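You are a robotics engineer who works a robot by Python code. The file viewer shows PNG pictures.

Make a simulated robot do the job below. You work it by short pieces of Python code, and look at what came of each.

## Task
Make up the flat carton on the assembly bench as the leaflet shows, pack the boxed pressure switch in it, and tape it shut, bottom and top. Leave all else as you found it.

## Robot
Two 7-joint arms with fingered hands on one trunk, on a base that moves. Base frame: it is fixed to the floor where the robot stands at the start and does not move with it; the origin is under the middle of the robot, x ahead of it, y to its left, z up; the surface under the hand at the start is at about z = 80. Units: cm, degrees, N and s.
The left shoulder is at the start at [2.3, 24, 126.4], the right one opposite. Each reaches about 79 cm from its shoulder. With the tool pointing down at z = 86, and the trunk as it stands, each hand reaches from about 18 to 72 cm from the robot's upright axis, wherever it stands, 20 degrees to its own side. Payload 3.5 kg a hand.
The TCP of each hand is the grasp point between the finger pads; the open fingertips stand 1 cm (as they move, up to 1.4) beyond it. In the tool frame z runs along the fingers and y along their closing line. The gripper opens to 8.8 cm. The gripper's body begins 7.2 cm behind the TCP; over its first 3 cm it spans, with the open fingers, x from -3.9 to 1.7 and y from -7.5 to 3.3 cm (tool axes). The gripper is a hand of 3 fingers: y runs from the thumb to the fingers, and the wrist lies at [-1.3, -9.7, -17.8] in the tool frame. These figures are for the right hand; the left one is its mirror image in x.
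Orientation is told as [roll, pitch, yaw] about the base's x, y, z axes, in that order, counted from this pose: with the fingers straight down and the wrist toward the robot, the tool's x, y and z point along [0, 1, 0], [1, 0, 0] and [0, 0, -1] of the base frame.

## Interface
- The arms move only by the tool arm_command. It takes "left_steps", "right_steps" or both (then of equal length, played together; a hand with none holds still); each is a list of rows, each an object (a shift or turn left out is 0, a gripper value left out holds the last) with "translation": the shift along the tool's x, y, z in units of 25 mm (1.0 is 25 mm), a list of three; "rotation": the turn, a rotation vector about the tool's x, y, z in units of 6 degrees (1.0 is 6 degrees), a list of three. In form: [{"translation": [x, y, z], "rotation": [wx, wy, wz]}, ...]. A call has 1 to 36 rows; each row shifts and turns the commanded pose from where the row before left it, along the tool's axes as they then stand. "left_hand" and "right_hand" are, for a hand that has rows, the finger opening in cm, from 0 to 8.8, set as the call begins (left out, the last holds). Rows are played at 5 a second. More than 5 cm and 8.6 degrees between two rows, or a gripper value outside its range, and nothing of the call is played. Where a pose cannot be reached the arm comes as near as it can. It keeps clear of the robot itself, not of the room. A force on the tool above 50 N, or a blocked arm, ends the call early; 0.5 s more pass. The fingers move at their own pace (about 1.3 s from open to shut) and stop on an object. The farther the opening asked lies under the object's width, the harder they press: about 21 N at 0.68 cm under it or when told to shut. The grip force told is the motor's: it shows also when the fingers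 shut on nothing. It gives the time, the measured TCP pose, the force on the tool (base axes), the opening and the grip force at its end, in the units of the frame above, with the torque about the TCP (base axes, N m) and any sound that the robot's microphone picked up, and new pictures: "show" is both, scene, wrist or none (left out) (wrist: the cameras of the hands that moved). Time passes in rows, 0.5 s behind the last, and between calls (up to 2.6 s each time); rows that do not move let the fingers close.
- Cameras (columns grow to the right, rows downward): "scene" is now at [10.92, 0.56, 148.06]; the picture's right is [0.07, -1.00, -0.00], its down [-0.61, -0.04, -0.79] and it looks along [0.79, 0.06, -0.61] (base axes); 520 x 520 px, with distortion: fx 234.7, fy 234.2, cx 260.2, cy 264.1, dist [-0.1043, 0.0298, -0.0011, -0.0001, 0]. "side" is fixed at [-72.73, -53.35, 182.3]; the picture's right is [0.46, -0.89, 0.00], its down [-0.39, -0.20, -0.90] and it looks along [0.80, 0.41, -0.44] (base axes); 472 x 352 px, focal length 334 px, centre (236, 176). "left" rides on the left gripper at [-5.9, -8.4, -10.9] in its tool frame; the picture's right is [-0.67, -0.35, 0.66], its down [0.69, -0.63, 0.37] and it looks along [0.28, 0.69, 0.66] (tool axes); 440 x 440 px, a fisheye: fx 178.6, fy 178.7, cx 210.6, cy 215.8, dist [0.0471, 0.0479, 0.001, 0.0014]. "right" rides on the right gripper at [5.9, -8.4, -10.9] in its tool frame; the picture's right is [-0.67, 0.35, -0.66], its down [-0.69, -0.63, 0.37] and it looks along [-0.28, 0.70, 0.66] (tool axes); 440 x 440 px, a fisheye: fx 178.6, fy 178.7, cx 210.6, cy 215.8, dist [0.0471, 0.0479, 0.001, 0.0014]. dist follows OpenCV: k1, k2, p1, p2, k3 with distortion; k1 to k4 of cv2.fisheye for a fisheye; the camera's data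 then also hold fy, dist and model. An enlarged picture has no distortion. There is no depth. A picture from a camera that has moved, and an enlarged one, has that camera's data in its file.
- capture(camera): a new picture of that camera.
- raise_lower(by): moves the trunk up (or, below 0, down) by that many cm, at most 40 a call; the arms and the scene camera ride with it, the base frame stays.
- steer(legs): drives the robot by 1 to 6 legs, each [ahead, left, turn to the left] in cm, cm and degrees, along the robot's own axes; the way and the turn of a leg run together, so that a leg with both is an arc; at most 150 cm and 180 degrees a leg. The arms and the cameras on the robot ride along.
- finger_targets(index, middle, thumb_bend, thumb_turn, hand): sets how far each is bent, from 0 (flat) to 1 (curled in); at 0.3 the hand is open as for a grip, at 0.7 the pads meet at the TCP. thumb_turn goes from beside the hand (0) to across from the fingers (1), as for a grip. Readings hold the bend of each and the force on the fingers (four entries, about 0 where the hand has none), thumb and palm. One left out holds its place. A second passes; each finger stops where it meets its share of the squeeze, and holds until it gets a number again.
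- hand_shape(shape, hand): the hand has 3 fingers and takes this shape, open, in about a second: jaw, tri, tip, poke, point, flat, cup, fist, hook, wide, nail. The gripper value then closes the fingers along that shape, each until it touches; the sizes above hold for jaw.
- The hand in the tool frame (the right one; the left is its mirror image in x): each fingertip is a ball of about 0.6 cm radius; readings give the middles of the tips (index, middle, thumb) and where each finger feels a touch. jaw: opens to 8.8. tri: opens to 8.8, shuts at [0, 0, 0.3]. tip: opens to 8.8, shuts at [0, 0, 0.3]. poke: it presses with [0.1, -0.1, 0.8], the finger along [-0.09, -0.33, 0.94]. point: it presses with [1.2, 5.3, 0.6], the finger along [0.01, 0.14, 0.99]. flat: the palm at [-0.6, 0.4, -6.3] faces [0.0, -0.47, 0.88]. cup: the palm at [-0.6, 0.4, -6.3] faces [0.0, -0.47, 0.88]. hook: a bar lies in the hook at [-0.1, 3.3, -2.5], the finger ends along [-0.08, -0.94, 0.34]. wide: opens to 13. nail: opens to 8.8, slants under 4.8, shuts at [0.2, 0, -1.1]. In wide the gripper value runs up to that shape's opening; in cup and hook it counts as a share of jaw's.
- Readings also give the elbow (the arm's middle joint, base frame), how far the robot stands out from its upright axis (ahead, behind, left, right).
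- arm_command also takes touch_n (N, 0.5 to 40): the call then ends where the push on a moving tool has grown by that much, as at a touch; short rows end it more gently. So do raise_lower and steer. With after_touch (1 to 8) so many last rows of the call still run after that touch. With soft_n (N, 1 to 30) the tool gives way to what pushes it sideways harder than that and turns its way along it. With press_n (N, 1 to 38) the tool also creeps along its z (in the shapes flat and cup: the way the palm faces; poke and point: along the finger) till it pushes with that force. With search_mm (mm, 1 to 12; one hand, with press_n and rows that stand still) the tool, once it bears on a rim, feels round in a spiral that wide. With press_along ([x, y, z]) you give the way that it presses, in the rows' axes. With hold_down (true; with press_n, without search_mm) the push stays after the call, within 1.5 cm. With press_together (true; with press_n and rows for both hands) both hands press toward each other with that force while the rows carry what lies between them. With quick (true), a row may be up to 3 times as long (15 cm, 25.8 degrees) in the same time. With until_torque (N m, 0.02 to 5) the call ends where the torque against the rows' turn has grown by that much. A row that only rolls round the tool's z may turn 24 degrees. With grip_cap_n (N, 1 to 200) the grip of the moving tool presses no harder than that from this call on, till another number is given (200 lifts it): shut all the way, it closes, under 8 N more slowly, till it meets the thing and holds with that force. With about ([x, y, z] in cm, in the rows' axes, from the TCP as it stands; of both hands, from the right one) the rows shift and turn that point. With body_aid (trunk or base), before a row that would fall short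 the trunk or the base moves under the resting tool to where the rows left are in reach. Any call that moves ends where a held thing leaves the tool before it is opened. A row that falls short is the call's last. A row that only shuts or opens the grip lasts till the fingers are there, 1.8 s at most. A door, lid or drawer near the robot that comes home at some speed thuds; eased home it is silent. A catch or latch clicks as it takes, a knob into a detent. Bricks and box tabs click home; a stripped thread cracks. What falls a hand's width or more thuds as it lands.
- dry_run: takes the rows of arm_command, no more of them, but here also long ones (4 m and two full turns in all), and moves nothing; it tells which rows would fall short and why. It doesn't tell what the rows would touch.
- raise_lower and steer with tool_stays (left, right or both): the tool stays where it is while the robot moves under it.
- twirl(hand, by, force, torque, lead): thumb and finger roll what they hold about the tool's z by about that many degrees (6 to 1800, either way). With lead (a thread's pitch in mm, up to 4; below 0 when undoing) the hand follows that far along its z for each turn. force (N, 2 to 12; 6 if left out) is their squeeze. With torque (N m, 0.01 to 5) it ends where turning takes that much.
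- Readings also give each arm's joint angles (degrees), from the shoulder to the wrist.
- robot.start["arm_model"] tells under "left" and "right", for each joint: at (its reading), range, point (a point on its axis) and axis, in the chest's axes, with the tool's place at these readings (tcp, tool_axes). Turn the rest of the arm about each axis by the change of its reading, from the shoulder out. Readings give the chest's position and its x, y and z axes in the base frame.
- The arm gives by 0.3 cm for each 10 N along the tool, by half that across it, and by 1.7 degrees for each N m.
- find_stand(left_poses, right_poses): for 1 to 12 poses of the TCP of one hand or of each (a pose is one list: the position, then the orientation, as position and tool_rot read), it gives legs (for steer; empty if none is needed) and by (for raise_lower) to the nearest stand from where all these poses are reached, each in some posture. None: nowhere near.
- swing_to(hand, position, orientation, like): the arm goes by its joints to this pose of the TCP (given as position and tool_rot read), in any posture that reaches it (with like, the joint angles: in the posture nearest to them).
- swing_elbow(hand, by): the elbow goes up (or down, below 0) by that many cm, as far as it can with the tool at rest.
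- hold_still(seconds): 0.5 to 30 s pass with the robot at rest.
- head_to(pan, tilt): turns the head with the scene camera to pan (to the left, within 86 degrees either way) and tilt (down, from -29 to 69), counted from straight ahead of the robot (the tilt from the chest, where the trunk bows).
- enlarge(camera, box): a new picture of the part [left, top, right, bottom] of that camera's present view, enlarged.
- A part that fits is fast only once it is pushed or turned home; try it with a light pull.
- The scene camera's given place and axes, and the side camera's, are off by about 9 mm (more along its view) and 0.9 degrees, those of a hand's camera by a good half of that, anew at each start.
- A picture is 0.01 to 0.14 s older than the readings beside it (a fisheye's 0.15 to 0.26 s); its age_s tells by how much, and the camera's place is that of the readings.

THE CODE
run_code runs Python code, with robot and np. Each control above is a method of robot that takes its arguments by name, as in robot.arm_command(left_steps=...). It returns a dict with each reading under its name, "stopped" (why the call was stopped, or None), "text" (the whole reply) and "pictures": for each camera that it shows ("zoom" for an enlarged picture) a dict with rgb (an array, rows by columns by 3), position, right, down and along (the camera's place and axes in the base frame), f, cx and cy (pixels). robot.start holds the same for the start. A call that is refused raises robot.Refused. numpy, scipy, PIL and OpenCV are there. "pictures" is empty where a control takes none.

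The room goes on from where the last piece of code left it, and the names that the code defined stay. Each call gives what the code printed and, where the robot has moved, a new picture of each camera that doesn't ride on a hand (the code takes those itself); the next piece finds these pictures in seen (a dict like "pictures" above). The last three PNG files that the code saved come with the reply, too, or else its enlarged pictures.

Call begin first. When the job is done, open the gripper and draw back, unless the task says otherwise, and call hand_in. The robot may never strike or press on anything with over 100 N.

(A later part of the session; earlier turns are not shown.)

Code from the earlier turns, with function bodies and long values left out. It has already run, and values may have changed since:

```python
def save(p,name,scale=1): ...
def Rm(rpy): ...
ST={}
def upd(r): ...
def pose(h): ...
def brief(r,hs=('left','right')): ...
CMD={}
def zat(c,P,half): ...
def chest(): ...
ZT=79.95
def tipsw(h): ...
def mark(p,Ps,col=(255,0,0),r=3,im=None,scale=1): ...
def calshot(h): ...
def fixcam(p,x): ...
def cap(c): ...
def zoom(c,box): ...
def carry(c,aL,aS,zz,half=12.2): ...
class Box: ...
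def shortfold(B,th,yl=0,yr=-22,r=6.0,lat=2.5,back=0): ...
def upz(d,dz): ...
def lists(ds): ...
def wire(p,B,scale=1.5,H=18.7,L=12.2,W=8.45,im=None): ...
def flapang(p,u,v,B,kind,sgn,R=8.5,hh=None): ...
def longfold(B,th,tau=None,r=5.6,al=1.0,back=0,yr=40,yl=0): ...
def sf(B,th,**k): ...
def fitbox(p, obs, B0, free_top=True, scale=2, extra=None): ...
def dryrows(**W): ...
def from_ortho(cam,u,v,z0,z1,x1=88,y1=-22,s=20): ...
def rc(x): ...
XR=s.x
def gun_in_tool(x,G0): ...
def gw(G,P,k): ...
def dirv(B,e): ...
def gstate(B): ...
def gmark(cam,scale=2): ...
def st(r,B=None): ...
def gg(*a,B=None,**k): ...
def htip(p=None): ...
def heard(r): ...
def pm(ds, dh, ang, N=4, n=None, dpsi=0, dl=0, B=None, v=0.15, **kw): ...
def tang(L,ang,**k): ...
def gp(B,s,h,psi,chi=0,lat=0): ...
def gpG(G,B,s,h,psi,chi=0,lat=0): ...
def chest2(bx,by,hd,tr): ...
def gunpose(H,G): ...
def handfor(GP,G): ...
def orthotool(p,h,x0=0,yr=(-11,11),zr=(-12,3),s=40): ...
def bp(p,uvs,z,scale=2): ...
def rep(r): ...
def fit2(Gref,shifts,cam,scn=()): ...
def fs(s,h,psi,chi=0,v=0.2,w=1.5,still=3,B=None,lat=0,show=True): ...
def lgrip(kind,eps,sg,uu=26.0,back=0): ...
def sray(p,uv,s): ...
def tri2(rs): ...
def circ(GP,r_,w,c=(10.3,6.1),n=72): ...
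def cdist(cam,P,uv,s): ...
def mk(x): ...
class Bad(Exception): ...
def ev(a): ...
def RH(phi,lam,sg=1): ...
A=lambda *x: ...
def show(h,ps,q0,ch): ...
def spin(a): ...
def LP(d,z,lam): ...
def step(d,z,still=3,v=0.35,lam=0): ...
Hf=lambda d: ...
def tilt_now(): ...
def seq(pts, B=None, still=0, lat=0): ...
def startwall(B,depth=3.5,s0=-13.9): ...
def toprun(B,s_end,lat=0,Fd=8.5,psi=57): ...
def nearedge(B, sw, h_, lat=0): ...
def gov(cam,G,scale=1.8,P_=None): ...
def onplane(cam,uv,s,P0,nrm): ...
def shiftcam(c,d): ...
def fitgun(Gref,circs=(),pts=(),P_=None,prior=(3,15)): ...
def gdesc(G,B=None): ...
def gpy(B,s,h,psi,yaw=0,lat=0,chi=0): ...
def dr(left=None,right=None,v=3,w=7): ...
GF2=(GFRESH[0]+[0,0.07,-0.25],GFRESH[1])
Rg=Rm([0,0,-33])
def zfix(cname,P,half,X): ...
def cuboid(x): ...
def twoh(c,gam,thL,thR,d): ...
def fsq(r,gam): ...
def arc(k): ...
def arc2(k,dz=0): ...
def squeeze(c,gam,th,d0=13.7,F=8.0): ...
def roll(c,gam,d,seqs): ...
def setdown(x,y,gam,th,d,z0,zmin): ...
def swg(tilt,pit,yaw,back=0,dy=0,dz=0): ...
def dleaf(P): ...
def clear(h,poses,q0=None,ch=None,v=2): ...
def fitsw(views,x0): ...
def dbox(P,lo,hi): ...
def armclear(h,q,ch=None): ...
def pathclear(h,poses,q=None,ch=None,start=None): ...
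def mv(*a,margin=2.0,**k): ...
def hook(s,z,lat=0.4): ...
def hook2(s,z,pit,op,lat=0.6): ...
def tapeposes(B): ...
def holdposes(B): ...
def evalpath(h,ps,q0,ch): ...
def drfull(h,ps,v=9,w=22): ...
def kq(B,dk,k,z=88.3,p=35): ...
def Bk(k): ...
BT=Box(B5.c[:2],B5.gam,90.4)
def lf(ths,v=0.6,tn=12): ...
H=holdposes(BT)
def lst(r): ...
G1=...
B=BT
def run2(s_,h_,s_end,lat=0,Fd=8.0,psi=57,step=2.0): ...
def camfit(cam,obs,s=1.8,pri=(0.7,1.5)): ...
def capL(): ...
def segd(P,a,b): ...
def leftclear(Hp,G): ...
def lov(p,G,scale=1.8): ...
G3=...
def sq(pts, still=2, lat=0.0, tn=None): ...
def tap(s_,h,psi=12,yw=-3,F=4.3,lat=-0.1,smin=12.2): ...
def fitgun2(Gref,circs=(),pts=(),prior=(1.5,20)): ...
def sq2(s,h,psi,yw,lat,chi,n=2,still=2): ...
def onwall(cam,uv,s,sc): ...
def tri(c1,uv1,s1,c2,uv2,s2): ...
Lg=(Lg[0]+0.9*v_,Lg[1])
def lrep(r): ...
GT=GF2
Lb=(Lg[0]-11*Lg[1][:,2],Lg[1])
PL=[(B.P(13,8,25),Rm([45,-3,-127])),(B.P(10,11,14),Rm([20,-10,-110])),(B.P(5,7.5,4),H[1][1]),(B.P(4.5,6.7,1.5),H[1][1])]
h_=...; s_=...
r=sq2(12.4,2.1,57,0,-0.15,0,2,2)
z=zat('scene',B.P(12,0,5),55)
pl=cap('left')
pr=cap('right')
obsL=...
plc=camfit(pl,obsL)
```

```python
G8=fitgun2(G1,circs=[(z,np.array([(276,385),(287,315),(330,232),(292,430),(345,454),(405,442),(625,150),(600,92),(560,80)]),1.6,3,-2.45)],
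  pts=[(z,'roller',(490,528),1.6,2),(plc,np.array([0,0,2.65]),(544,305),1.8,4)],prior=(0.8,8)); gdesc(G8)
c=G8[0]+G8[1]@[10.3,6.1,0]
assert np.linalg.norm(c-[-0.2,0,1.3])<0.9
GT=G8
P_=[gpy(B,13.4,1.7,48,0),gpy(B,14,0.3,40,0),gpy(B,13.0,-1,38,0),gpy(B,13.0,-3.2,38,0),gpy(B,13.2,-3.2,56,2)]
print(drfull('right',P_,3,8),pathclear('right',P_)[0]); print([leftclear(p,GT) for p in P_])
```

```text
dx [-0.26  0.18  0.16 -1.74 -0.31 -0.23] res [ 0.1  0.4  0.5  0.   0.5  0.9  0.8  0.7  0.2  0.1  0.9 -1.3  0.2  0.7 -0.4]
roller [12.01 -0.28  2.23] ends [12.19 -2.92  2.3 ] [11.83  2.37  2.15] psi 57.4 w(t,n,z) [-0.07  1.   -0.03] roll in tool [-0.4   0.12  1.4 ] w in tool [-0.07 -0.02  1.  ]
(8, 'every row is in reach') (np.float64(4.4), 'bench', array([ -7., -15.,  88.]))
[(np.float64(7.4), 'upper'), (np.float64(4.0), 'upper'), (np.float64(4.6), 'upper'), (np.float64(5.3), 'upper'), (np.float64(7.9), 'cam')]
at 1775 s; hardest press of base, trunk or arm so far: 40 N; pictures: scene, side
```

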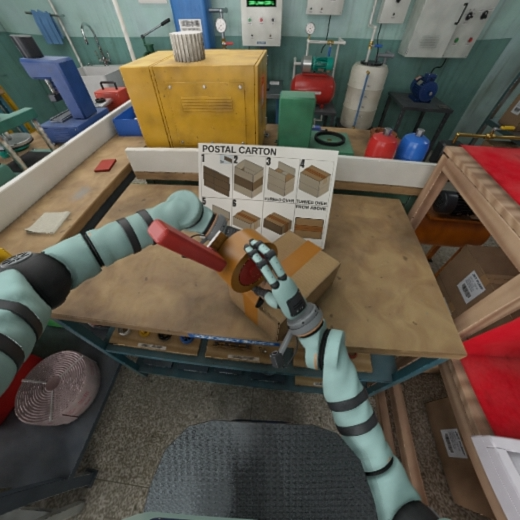

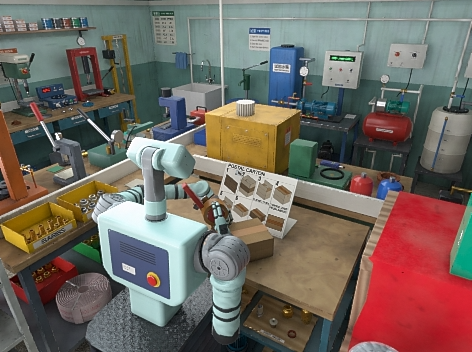

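```python
CMD.pop('right',None)
for p,n in [((13.3,1.8,50),2),((14.0,0.4,43),2),((13.9,-1.7,38),3)]:
    r=sq2(*p,-2,-0.1,0,n,1)
s_=13.5; cut=False; took=False
for i in range(12):
    r=sq2(round(s_,2),-1.7,38,-2,-0.1,0,1,2); f=r['f'][0]
    if 'snap' in heard(r) and 'rip' not in heard(r): cut=True; break
    if 'rip' in heard(r) or f>4.2 or s_<11.9: took='rip' in heard(r); break
    s_-=0.3 if f<0.6 else float(np.clip((4.8-f)/10,0.1,0.28))
print(s_,cut,took)
z=zat('scene',B.P(14,0,1),50); gov(z,GT,1.6).save('a.png'); pl=capL(); lov(pl,GT).save('c.png')
```

```text
-> (13.3, 1.8, 50) at [13.26 -0.22  1.83 50.11] Ft,n,z [-0.6  0.3  0.1] w 10.47 [[0.39, 5.16, -0.66], [-0.72, 5.32, -0.06], [-0.05, -5.19, -0.9]] 
-> (14.0, 0.4, 43) at [13.96 -0.21  0.49 42.85] Ft,n,z [-0.8 -0.4  0.2] w 10.48 [[0.51, 5.29, -0.71], [-0.75, 5.24, -0.13], [-0.02, -5.23, -0.93]] 
-> (13.9, -1.7, 38) at [13.78 -0.29 -1.68 37.93] Ft,n,z [-0.3 -0.6  0.4] w 10.48 [[0.51, 5.24, -0.65], [-0.79, 5.31, -0.17], [0.02, -5.21, -1.0]] 
-> (13.5, -1.7, 38) at [13.45 -0.23 -1.78 38.14] Ft,n,z [ 1.2 -0.2 -0.1] w 10.48 [[0.45, 5.2, -0.7], [-0.78, 5.19, 0.02], [0.22, -5.24, -1.03]] 
-> (13.22, -1.7, 38) at [13.29 -0.06 -1.64 38.34] Ft,n,z [ 2.4  0.  -0.1] w 10.48 [[0.43, 5.12, -0.67], [-0.83, 5.16, -0.1], [0.19, -5.26, -1.17]] 
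-> (12.98, -1.7, 38) at [13.16 -0.31 -1.77 38.64] Ft,n,z [3.7 0.1 0.3] w 10.36 [[0.48, 5.18, -0.76], [-0.71, 5.16, -0.1], [0.25, -5.25, -1.02]] heard: rip
12.975645893134944 False True
at 1780 s; hardest press of base, trunk or arm so far: 40 N; pictures: scene, side, a.png, c.png
```

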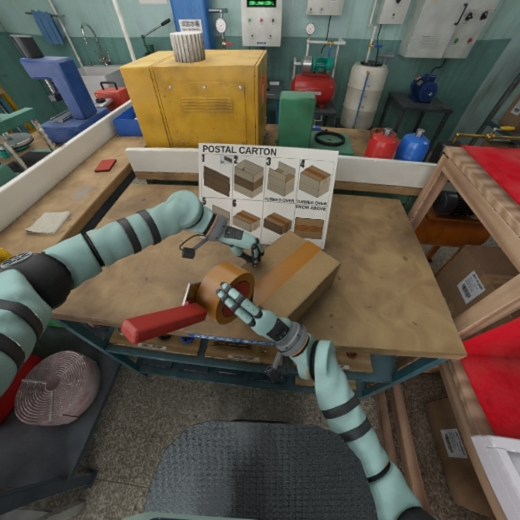

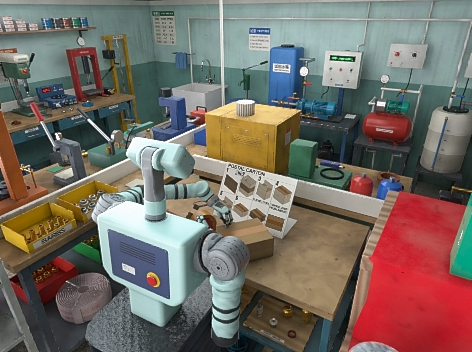

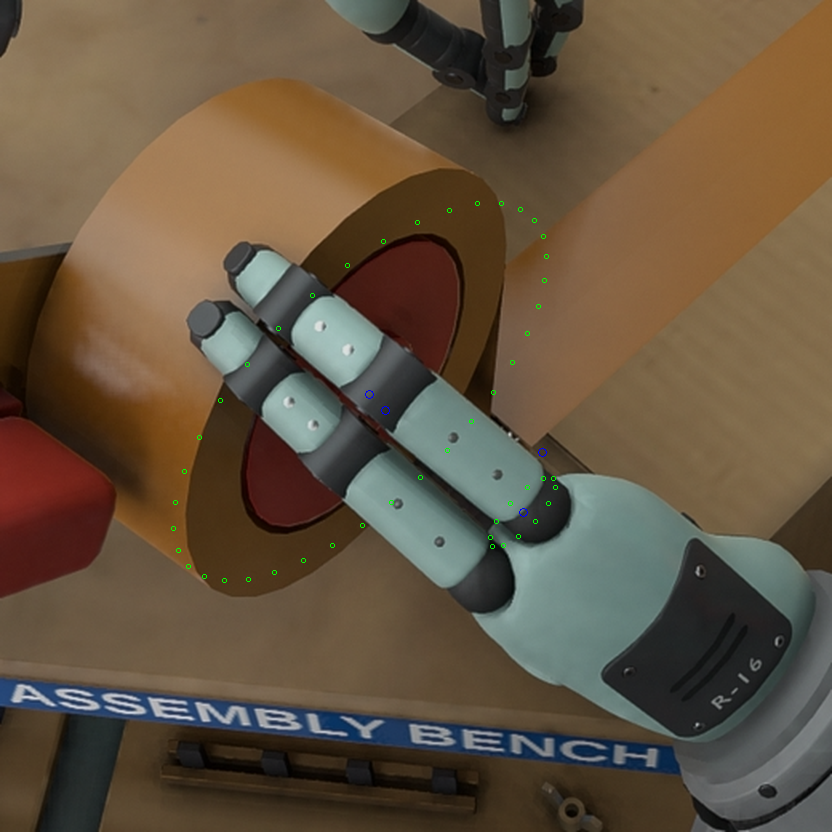

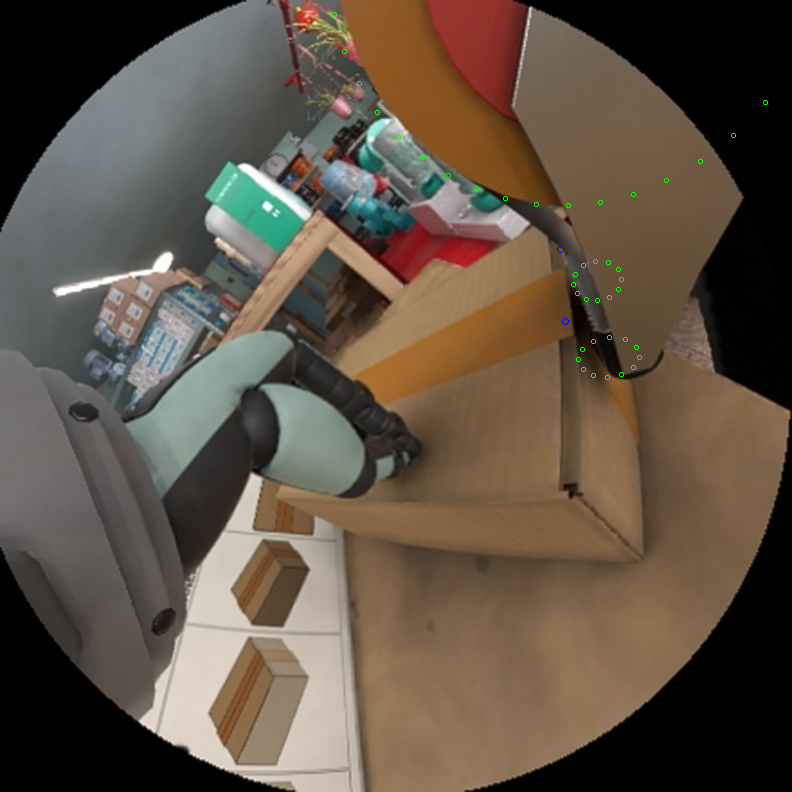

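```python
cut=False
for p in [(13.0,-2.7,38),(13.02,-3.6,38),(13.3,-3.6,43),(13.4,-3.6,48),(13.45,-3.6,52),(13.45,-3.6,55),(13.4,-3.6,57),(13.25,-3.6,58)]:
    r=sq2(*p,-1,-0.1,0,2 if p[2]<50 else 1,2)
    if 'snap' in heard(r) and 'rip' not in heard(r): cut=True; break
    if r['f'][0]>4.8: break
print(cut)
if cut:
    r=sq2(15.2,-3.3,p[2],2,-0.3,0,2,1); r=sq2(16,0,54,4,-1,0,3,1); r=sq2(15.3,5,56,4,-3,0,3,1); r=sq2(8,7,57,3,-6,0,5,0); r=sq2(-2,7,57,3,-8,0,5,1)
z=zat('scene',BT.P(9,0,-3),45); save(z,'a.png',1.7); pl=capL(); save(pl,'c.png',1.8); pr=cap('right'); gov(pr,GF2).save('b.png')
```

```text
-> (13.0, -2.7, 38) at [13.25 -0.13 -2.69 38.72] Ft,n,z [ 4.4 -0.1  0.1] w 10.37 [[0.46, 5.2, -0.62], [-0.7, 5.18, -0.15], [0.06, -5.24, -1.0]] 
-> (13.02, -3.6, 38) at [13.38 -0.12 -3.51 38.82] Ft,n,z [ 4.5 -0.1  0.4] w 10.38 [[0.47, 5.16, -0.6], [-0.71, 5.21, -0.11], [0.09, -5.27, -1.02]] heard: rip
-> (13.3, -3.6, 43) at [13.69 -0.07 -3.5  43.65] Ft,n,z [3.3 0.6 0.2] w 10.38 [[0.56, 5.12, -0.72], [-0.68, 5.28, -0.12], [0.01, -5.31, -0.96]] 
-> (13.4, -3.6, 48) at [13.69  0.02 -3.55 48.47] Ft,n,z [4.5 0.9 1.2] w 10.39 [[0.5, 5.24, -0.8], [-0.79, 5.3, -0.11], [-0.02, -5.29, -0.92]] heard: snap
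True
-> (15.2, -3.3, 48) at [15.23 -0.37 -3.18 47.78] Ft,n,z [ 0.7 -0.1 -0.3] w 10.4 [[0.59, 5.25, -0.54], [-0.8, 5.31, -0.14], [-0.12, -5.14, -0.99]] 
-> (16, 0, 54) at [15.92 -1.2   0.01 53.9 ] Ft,n,z [0.2 0.2 0.8] w 10.47 [[0.49, 5.2, -0.62], [-0.82, 5.29, -0.1], [0.01, -5.19, -1.07]] 
-> (15.3, 5, 56) at [15.35 -3.03  4.95 55.98] Ft,n,z [-0.2  0.1 -0.1] w 10.52 [[0.4, 5.22, -0.61], [-0.81, 5.25, -0.04], [0.01, -5.18, -1.04]] 
-> (8, 7, 57) at [ 8.01 -6.04  7.01 56.9 ] Ft,n,z [-0.3  0.8  0.8] w 10.53 [[0.41, 5.14, -0.6], [-0.96, 5.31, -0.16], [-0.02, -5.29, -0.98]] 
-> (-2, 7, 57) at [-2.12 -7.99  6.96 56.73] Ft,n,z [ 0.9 -0.3 -0.6] w 10.44 [[0.41, 5.17, -0.61], [-0.98, 5.29, -0.11], [0.09, -5.2, -0.96]]
at 1791 s; hardest press of base, trunk or arm so far: 40 N; pictures: scene, side, a.png, c.png, b.png
```

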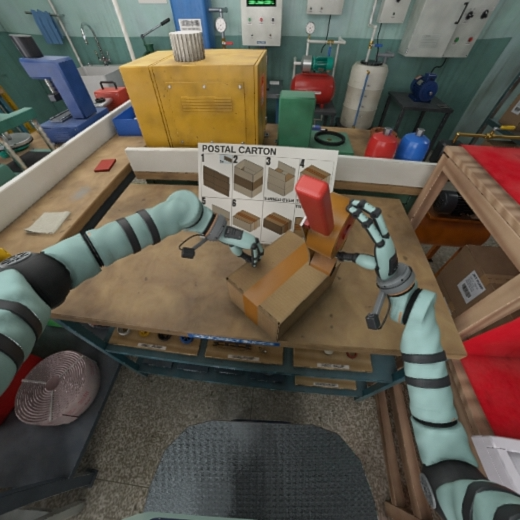

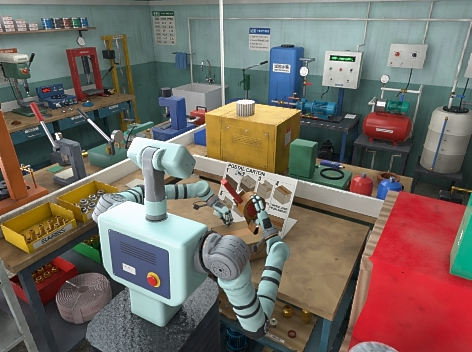

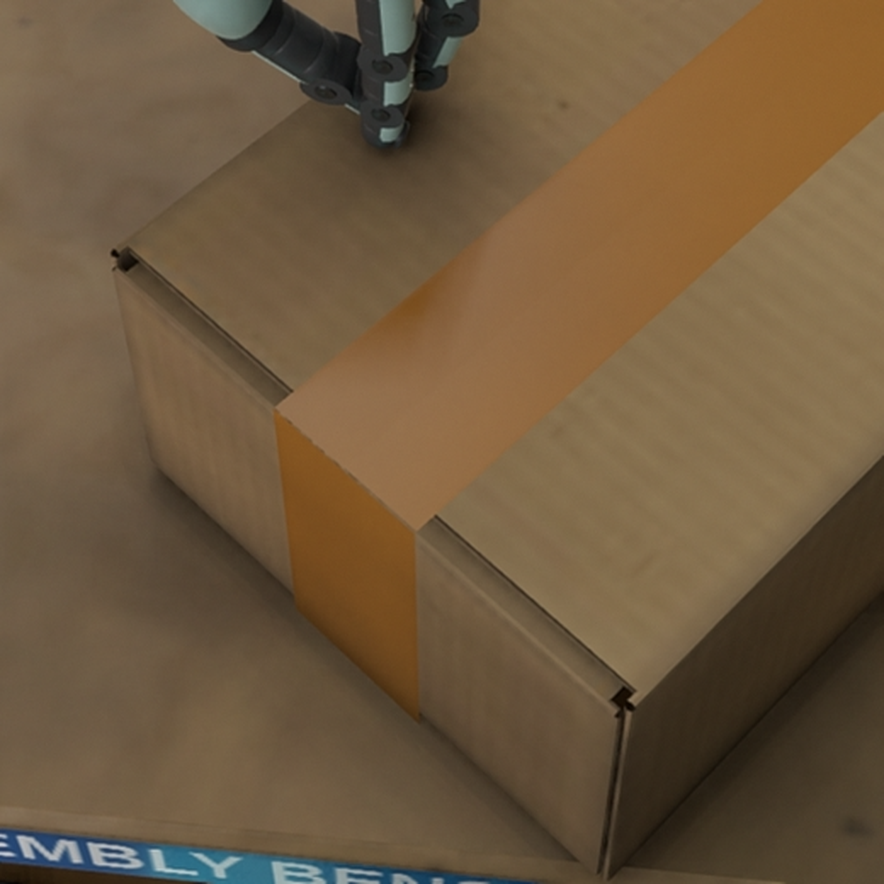

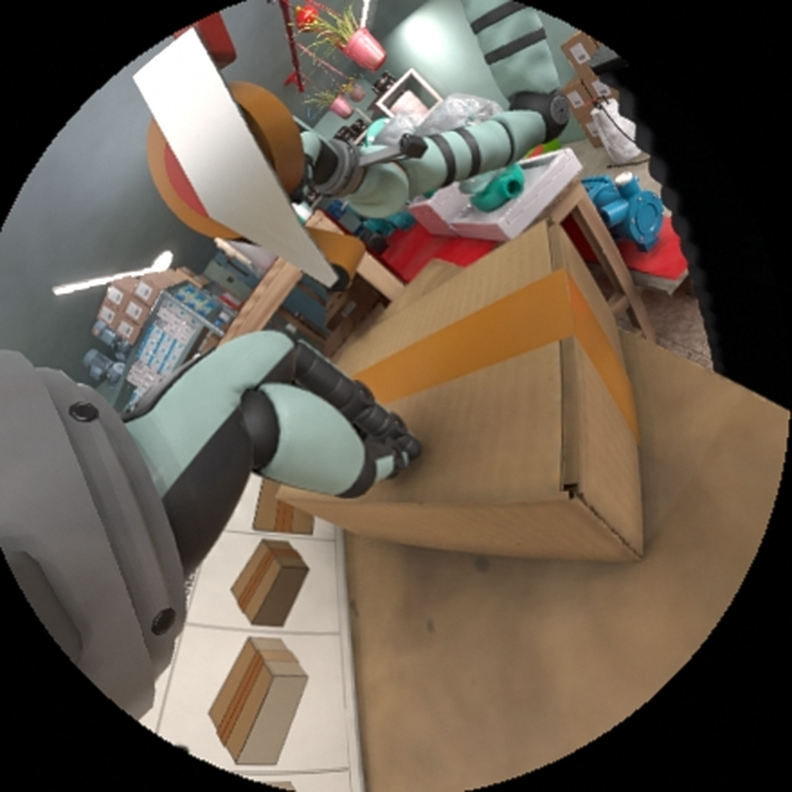

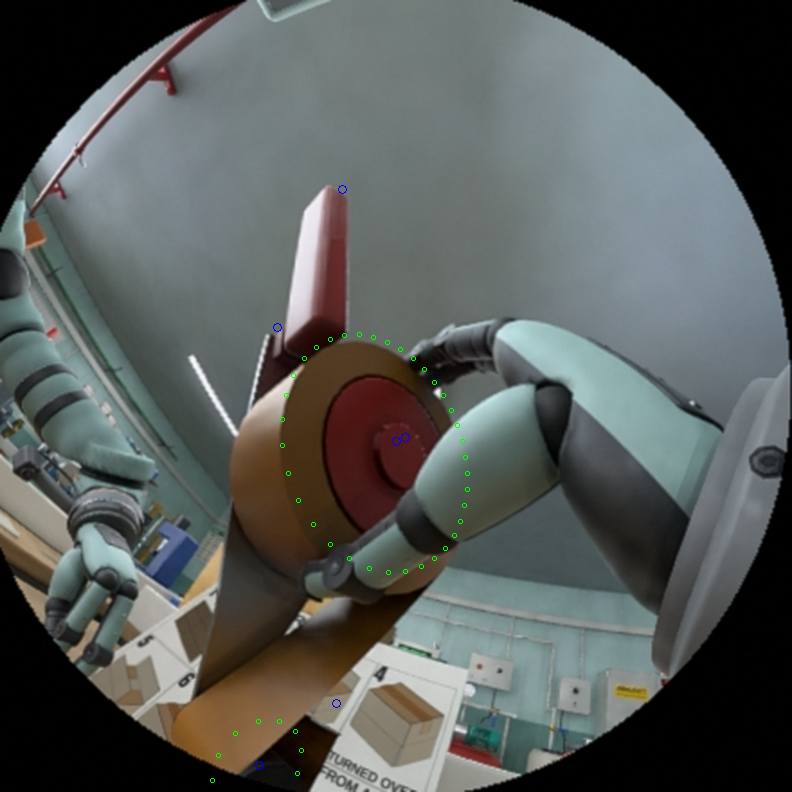

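```python
CMD.clear()
r=mv(left=[(B.P(4.5,6.9,3),H[1][1]),(np.array([36.,27,102]),Rm([0,-18,-80]))],v=1.5)
V=(np.array([54.,-20.5,102]),Rm([0,-57,65]))
r=mv(right=[(np.array([48.,-17,108]),Rm([0,-72,50])),V],v=2,w=5,still=1); brief(r); rep(r)
pr=cap('right'); gov(pr,GF2).save('b.png')
zr=zoom('right',[8,222,92,306]); save(zr,'c.png',2.0)
z=zat('scene',BT.P(0,0,-3),62); save(z,'a.png',1.6)
```

```text
L [ 35.93  26.83 101.56] [  0.  -18.  -80.2] F [ 0.4 -0.2  1. ] M [ 0.02 -0.01  0.01] w 0.0 g 21.1 elb [ 10.  57. 118.]
R [ 54.06 -20.65 101.81] [  0.5 -57.2  64.7] F [ 0.1  0.4 -4.1] M [-0.08  0.03  0.01] w 10.46 g 21.3 elb [ 20. -28. 109.]
  > right_touch: [[0.38, 5.17, -0.44], [-0.84, 5.33, -0.11], [0.02, -5.17, -0.81]]
w 10.46 [8.4, 6.3, 0.1, 0.0, 17.7, 0.0] tips [[0.48, 5.6, -0.22], [-0.83, 5.76, -0.11], [0.02, -5.69, -0.19]] touch [[0.38, 5.17, -0.44], [-0.84, 5.33, -0.11], [0.02, -5.17, -0.81]] F [0.1, 0.4, -4.1] [54.06, -20.65, 101.81]
at 1798 s; hardest press of base, trunk or arm so far: 40 N; pictures: scene, side, b.png, c.png, a.png
```

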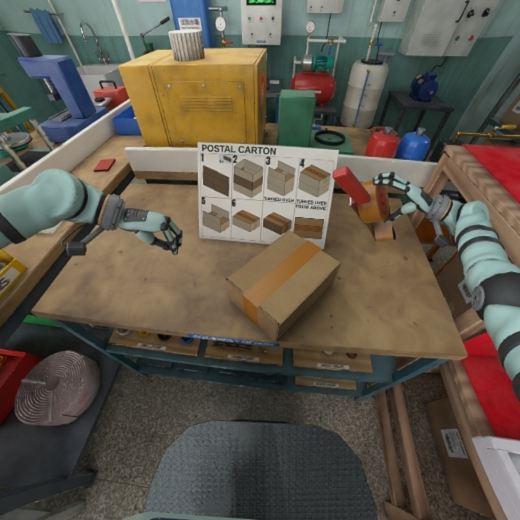

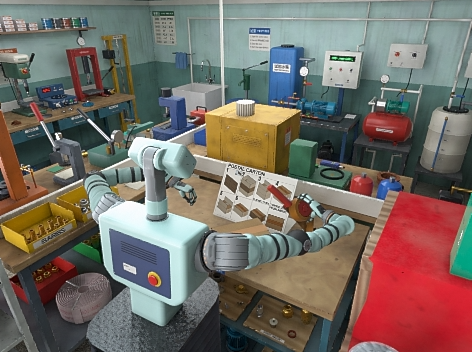

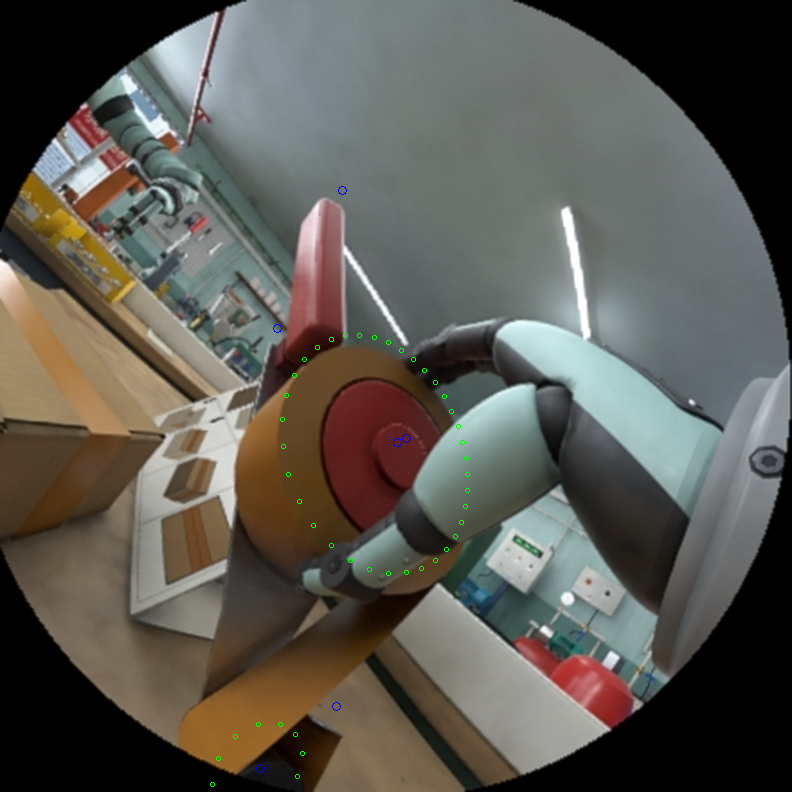

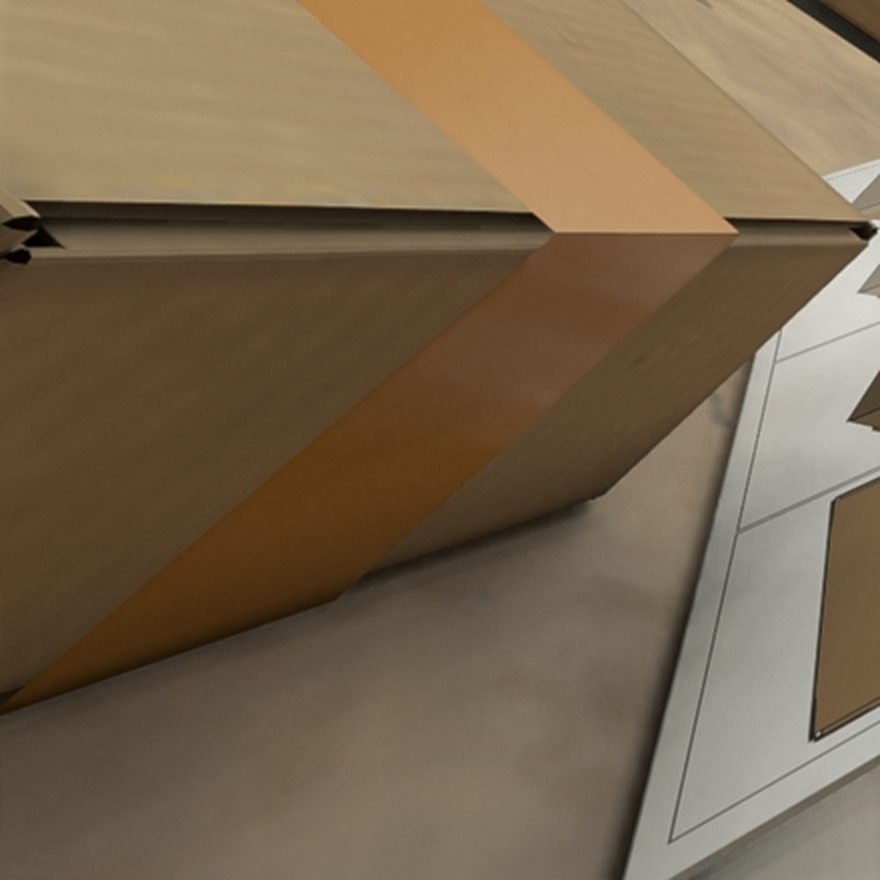

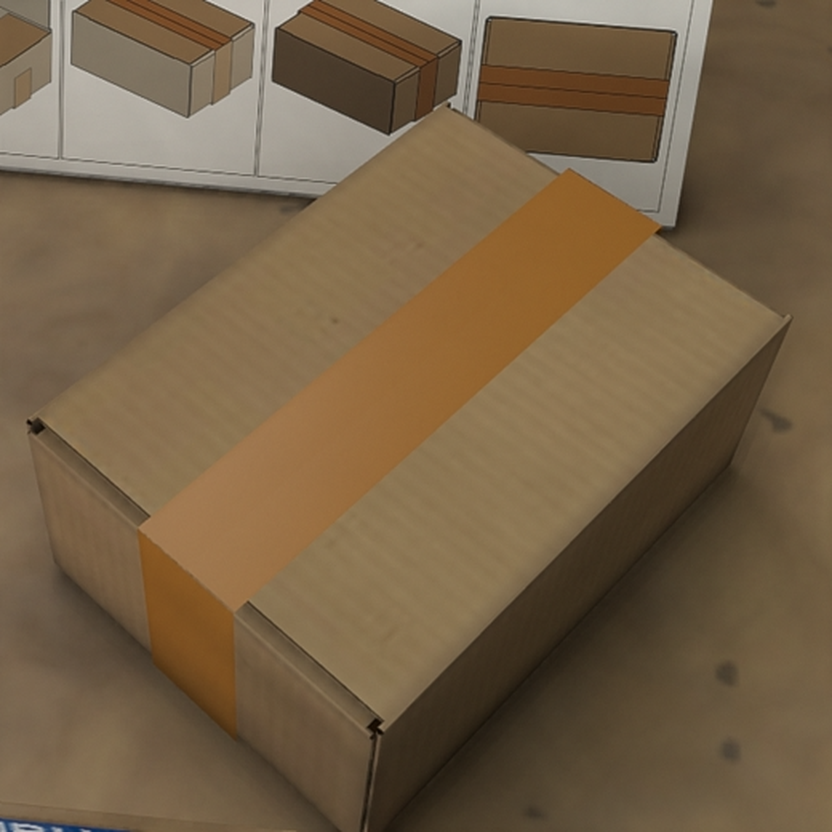

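```python
D=(np.array([43.,-15,105]),Rm([0,-80,40]))
r=mv(right=D,v=2.5,w=6,still=1); brief(r,['right']); rep(r); print(np.round(r['right_joint angles']))
c0,C0=chest(); bx,by,hd=ST['robot x, y, heading']; off=np.array([0-bx,2.6-by,0]); chG=(c0+off,C0)
G9=(G8[0]+[0,0,0.2],G8[1])
HD=np.array([66.2,-34.7,84.5])
def low(Hp,G=G9):
    GP_=gunpose(Hp,G); pts=np.r_[circ(GP_,1.3,2.9,c=(0,0),n=12),circ(GP_,1.3,-2.65,c=(0,0),n=12),circ(GP_,5.35,2.45,n=24),[gw(G,Hp,k) for k in([18.2,2.2,3.1],[18.2,7,3.1],[29,4,1.6])]]
    return round(pts[:,2].min()-ZT,1),round(min(dleaf(p) for p in pts),1)
for name,PD in dict(
  a=[(np.array([57.,-25,101]),Rm([0,-75,15])),(np.array([61.,-30,98]),Rm([0,-70,-12])),(np.array([63.5,-33,96.5]),Rm([0,-60,-33])),(np.array([65.,-34,93.5]),Rm([0,-35,-33])),(np.array([66.,-34.6,89.3]),Rm([0,-15,-33])),(HD+[0,0,2],Rg),(HD,Rg)],
  b=[(np.array([57.,-26,101]),Rm([0,-70,25])),(np.array([62.,-31,97.5]),Rm([0,-55,5])),(np.array([65.,-33.5,93.5]),Rm([0,-35,-15])),(np.array([66.,-34.6,89.3]),Rm([0,-15,-28])),(HD+[0,0,2],Rg),(HD,Rg)]).items():
    print(name,pathclear('right',PD,ch=chG,start=(D[0]+off,D[1]))[0],[low(p) for p in PD]); show('right',PD,ST['right_joint angles'],chG)
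print(armclear('right',ST['right_joint angles'],chG))
```

```text
R [ 42.77 -14.73 105.18] [ -0.9 -80.   40.8] F [ 0.3  0.4 -4. ] M [-0.08  0.08  0.01] w 10.47 g 20.9 elb [  2. -22.  90.]
  > right_touch: [[0.33, 5.22, -0.35], [-0.96, 5.32, -0.11], [0.0, -5.15, -0.66]]
w 10.47 [7.5, 6.3, 0.0, 0.0, 17.3, 0.0] tips [[0.46, 5.58, -0.19], [-0.83, 5.76, -0.11], [0.02, -5.69, -0.19]] touch [[0.33, 5.22, -0.35], [-0.96, 5.32, -0.11], [0.0, -5.15, -0.66]] F [0.3, 0.4, -4.0] [42.77, -14.73, 105.18]
[ 17.   9.  19. 101. 126. -56. -67.]
a (np.float64(5.0), 'bench', array([ 14., -17.,  90.])) [(np.float64(7.2), np.float64(8.8)), (np.float64(4.2), np.float64(8.7)), (np.float64(3.0), np.float64(16.1)), (np.float64(2.5), np.float64(15.5)), (np.float64(1.9), np.float64(15.4)), (np.float64(1.2), np.float64(15.4)), (np.float64(-0.8), np.float64(15.3))]
worst 0.0
   [ 57. -25. 101.] [ 16.   0.  24. 101. 106. -38. -78.] elb [ 12. -22.  89.]
   [ 61. -30.  98.] [ 24. -12.  31.  95.  91. -16. -98.] elb [ 15. -16.  91.]
   [ 64. -33.  96.] [  38.  -20.   43.   88.   86.    6. -122.] elb [ 20. -11.  95.]
   [ 65. -34.  94.] [  38.   -2.   24.   85.  128.   52. -169.] elb [ 22. -19.  94.]
   [ 66. -35.  89.] [  43.   15.   11.   71.  142.   75. -169.] elb [ 26. -26.  97.]
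   [ 66. -35.  86.] [  51.   23.    1.   54.  157.   82. -169.] elb [ 29. -29. 102.]
   [ 66. -35.  84.] [  50.   22.    2.   51.  157.   78. -167.] elb [ 29. -29. 101.]
b (np.float64(5.3), 'bench', array([ 18., -22.,  92.])) [(np.float64(7.2), np.float64(9.7)), (np.float64(4.3), np.float64(5.8)), (np.float64(2.5), np.float64(17.3)), (np.float64(1.9), np.float64(16.4)), (np.float64(1.2), np.float64(15.4)), (np.float64(-0.8), np.float64(15.3))]
worst 0.0
   [ 57. -26. 101.] [ 17.  12.  21.  97. 111. -45. -66.] elb [ 13. -28.  90.]
   [ 62. -31.  98.] [ 22.  10.  21.  95.  59. -34. -33.] elb [ 16. -26.  91.]
   [ 65. -34.  94.] [ 40.  -7.  40.  89.  11. -49.  -9.] elb [ 23. -17.  95.]
   [ 66. -35.  89.] [ 55.  -7.  53.  73. -16. -60.  11.] elb [ 28. -16. 100.]
   [ 66. -35.  86.] [ 64.   0.  60.  55. -23. -69.  24.] elb [ 31. -18. 104.]
   [ 66. -35.  84.] [ 62.   1.  59.  52. -24. -66.  25.] elb [ 31. -19. 103.]
(np.float64(5.778165153307568), 'bench')
at 1801 s; hardest press of base, trunk or arm so far: 40 N; pictures: scene, side
```

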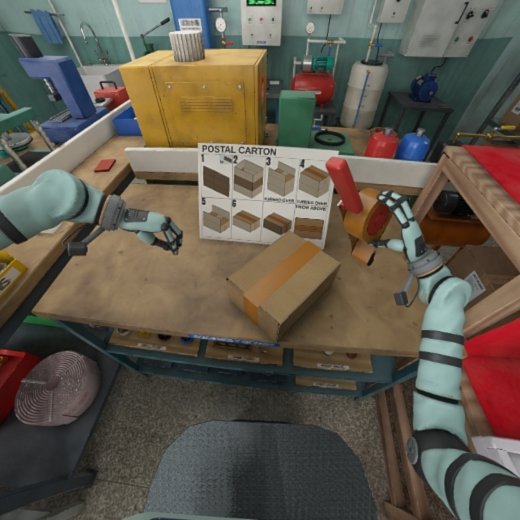

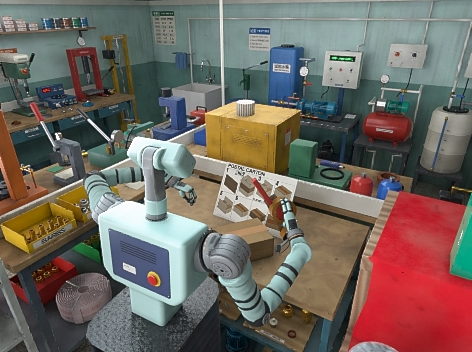

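```python
GT=G9; CMD.clear()
r=sq2(-9,3.2,55,0,-7.4,0,5,1)
z=zat('scene',B.P(-7,-7,11),55); pr=cap('right'); prx=fixcam(pr,XR)
gov(z,GT,1.6).save('a.png'); gov(prx,GT).save('b.png')
```

```text
-> (-9, 3.2, 55) at [-8.95 -7.32  3.17 55.06] Ft,n,z [-0.5 -0.2 -0.2] w 10.47 [[0.36, 5.16, -0.36], [-0.96, 5.24, -0.12], [0.07, -5.21, -0.65]]
at 1802 s; hardest press of base, trunk or arm so far: 40 N; pictures: scene, side, a.png, b.png
```

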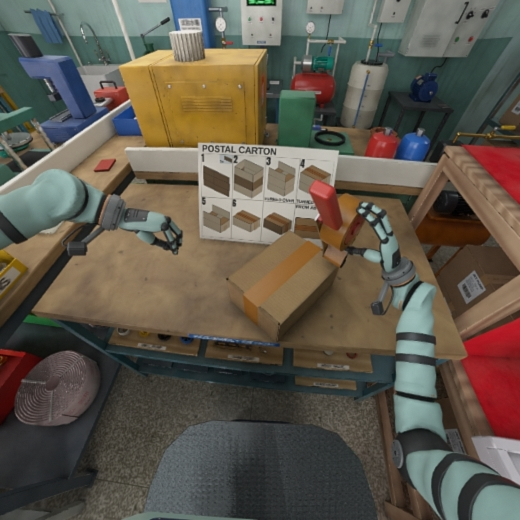

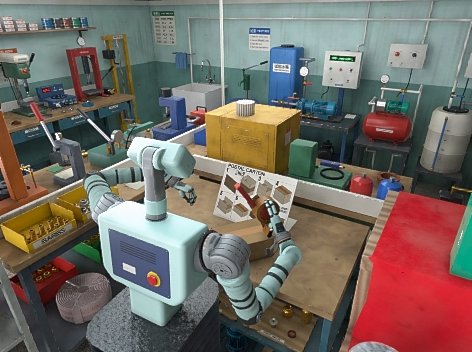

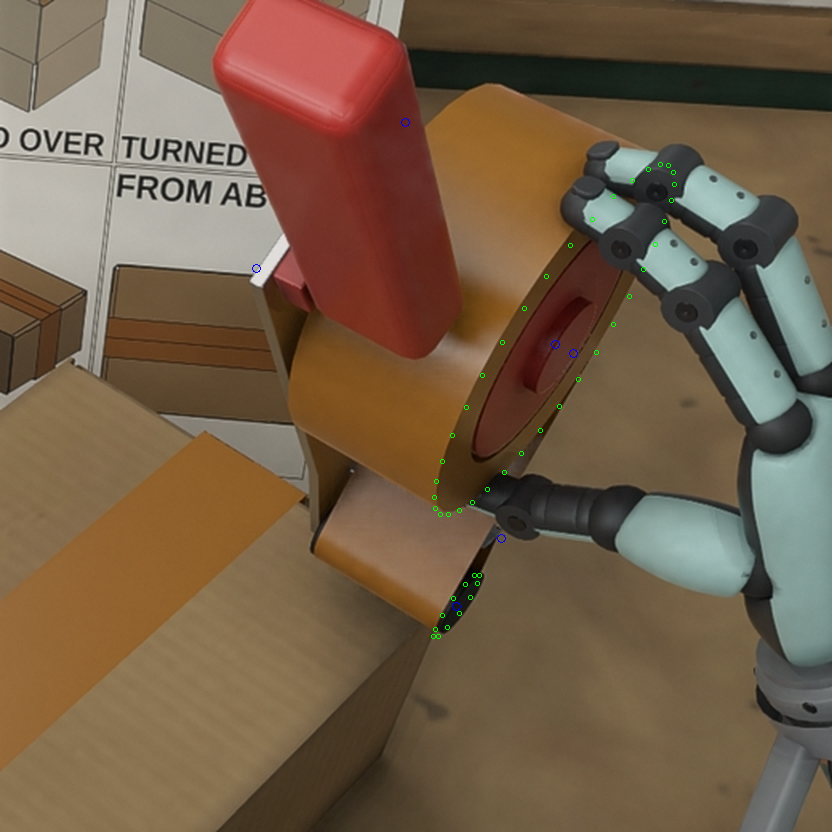

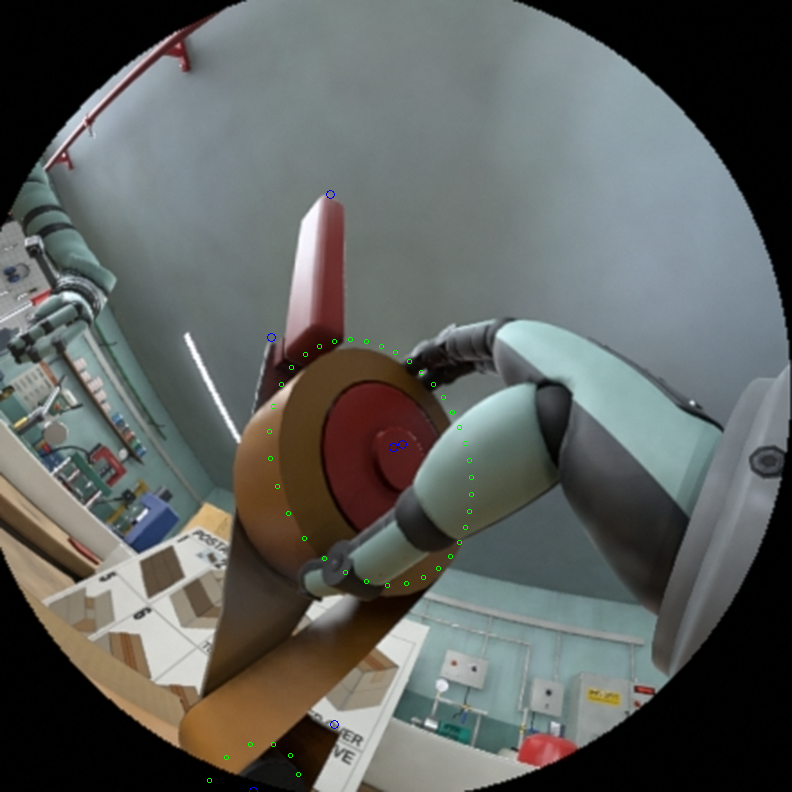

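```python
G10=fitgun2(G9,circs=[(z,np.array([(437,490),(445,440),(475,365),(520,295),(565,237),(447,510),(500,470),(560,400),(620,305)]),1.6,3,-2.45),
  (prx,np.array([(280,460),(285,400),(312,360),(352,348),(392,356),(298,525),(420,592)]),1.8,7,-2.45)],
  pts=[(z,'roller',(463,601),1.6,2),(z,'knob',(567,347),1.6,3),(z,'plate',(254,279),1.6,4),(z,np.array([29,4.35,0]),(310,52),1.6,8)],prior=(1,8)); gdesc(G10)
c=G10[0]+G10[1]@[10.3,6.1,0]; assert np.linalg.norm(c-[-0.2,0,1.6])<0.9
GT=G10; h_=1.8
for i in range(9):
    r=sq2(-8.5,round(h_,2),55,0,-7.2,0,2 if i==0 else 1,2); f=r['f'][1]
    if f>1.2: break
    h_-=0.15
GP=gunpose(pose('right'),GT); u_,v_,w_=GP[1].T
Lg=lgrip('w',25,-1,uu=25.3); Lg=(Lg[0]+0.9*v_,Lg[1]); Lb=(Lg[0]-11*Lg[1][:,2],Lg[1])
PL=[(B.P(14,9,22),Rm([35,-6,-120])),(B.P(15,0,28),Rm([55,-1,-131])),Lb]
print(pathclear('left',PL),drfull('left',PL+[Lg]))
r=mv(left=PL,v=2.5,w=6,left_hand=7.5,still=2); brief(r); st(r)
z=zat('scene',Lg[0]-3*Lg[1][:,2],60); pl=cap('left')
E0=gw(GT,pose('right'),[28.9,4.38,0])
im=mark(z,[E0],scale=1.6,r=4,col=(0,255,0)); im=mark(z,tipsw('left'),scale=1.6,r=4,col=(0,0,255),im=im); im.save('a.png')
im=mark(pl,[E0],scale=1.8,r=3,col=(0,255,0)); im.save('b.png')
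```

```text
dx [-0.51 -0.21 -0.04  1.12 -0.71 -1.38] res [ 1.2  0.3  1.7  0.7  0.3  0.5  0.7  0.4  0.8  1.2  0.7  0.1  0.1  0.5  0.7  0.9  0.7 -0.9  0.4  0.6 -1.7 -0.8  0.3 -1.3 -0.4 -1. ]
roller [-9.47 -7.32  2.99] ends [-9.51 -9.97  3.04] [-9.43 -4.67  2.94] psi 53.7 w(t,n,z) [ 0.01  1.   -0.02] roll in tool [-0.64 -0.11  1.82] w in tool [-0.06 -0.04  1.  ]
-> (-8.5, 1.8, 55) at [-8.5  -7.3   1.73 54.9 ] Ft,n,z [ 0.2 -0.2  0. ] w 10.42 [[0.4, 5.21, -0.28], [-0.87, 5.29, -0.1], [-0.01, -5.19, -0.75]] 
-> (-8.5, 1.65, 55) at [-8.39 -7.23  1.6  54.94] Ft,n,z [0.5 0.2 0. ] w 10.41 [[0.42, 5.22, -0.34], [-0.79, 5.31, -0.07], [-0.01, -5.12, -0.65]] 
-> (-8.5, 1.5, 55) at [-8.48 -7.29  1.46 55.  ] Ft,n,z [-0.1  0.2 -0.2] w 10.38 [[0.28, 5.22, -0.4], [-0.87, 5.37, -0.12], [0.03, -5.15, -0.65]] 
-> (-8.5, 1.35, 55) at [-8.33 -7.32  1.38 55.  ] Ft,n,z [-0.1  0.2 -0. ] w 10.41 [[0.35, 5.24, -0.29], [-0.91, 5.38, -0.15], [0.02, -5.08, -0.78]] 
-> (-8.5, 1.2, 55) at [-8.42 -7.25  1.16 54.88] Ft,n,z [ 0.1 -0.8  4.6] w 10.43 [[0.38, 5.23, -0.29], [-0.96, 5.38, -0.12], [0.02, -5.16, -0.82]] 
((np.float64(25.5), 'lbench', array([ 11.,  57., 118.])), array([ 80.58,  61.17, -45.22, 131.61, 108.27, -45.85, -48.71])) (8, 'every row is in reach')
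L [ 25.98   5.92 120.1 ] [  60.2    0.1 -131.9] F [ 0.4  0.  -0.2] M [-0.01 -0.01 -0.04] w 7.4 g 0.0 elb [ 19.  50. 122.]
R [ 38.81  -8.39 103.49] [-135.5  -86.8 -173.4] F [-0.3  0.3 -0.8] M [-0.03 -0.04 -0.01] w 10.33 g 20.6 elb [  1. -18.  89.]
  > right_touch: [[0.42, 5.26, -0.36], [-0.86, 5.44, -0.08], [-0.06, -5.03, -0.72]]
gun [-8.44 -7.24  1.14 54.92] F t,n,z [0.42 0.02 3.5 ] M [-0.01 -0.05 -0.01] L [-0.29  0.27 -0.2 ] touch [[0.42, 5.26, -0.36], [-0.86, 5.44, -0.08], [-0.06, -5.03, -0.72]] elb [  1. -18.  89.]
at 1810 s; hardest press of base, trunk or arm so far: 40 N; pictures: scene, side, a.png, b.png
```

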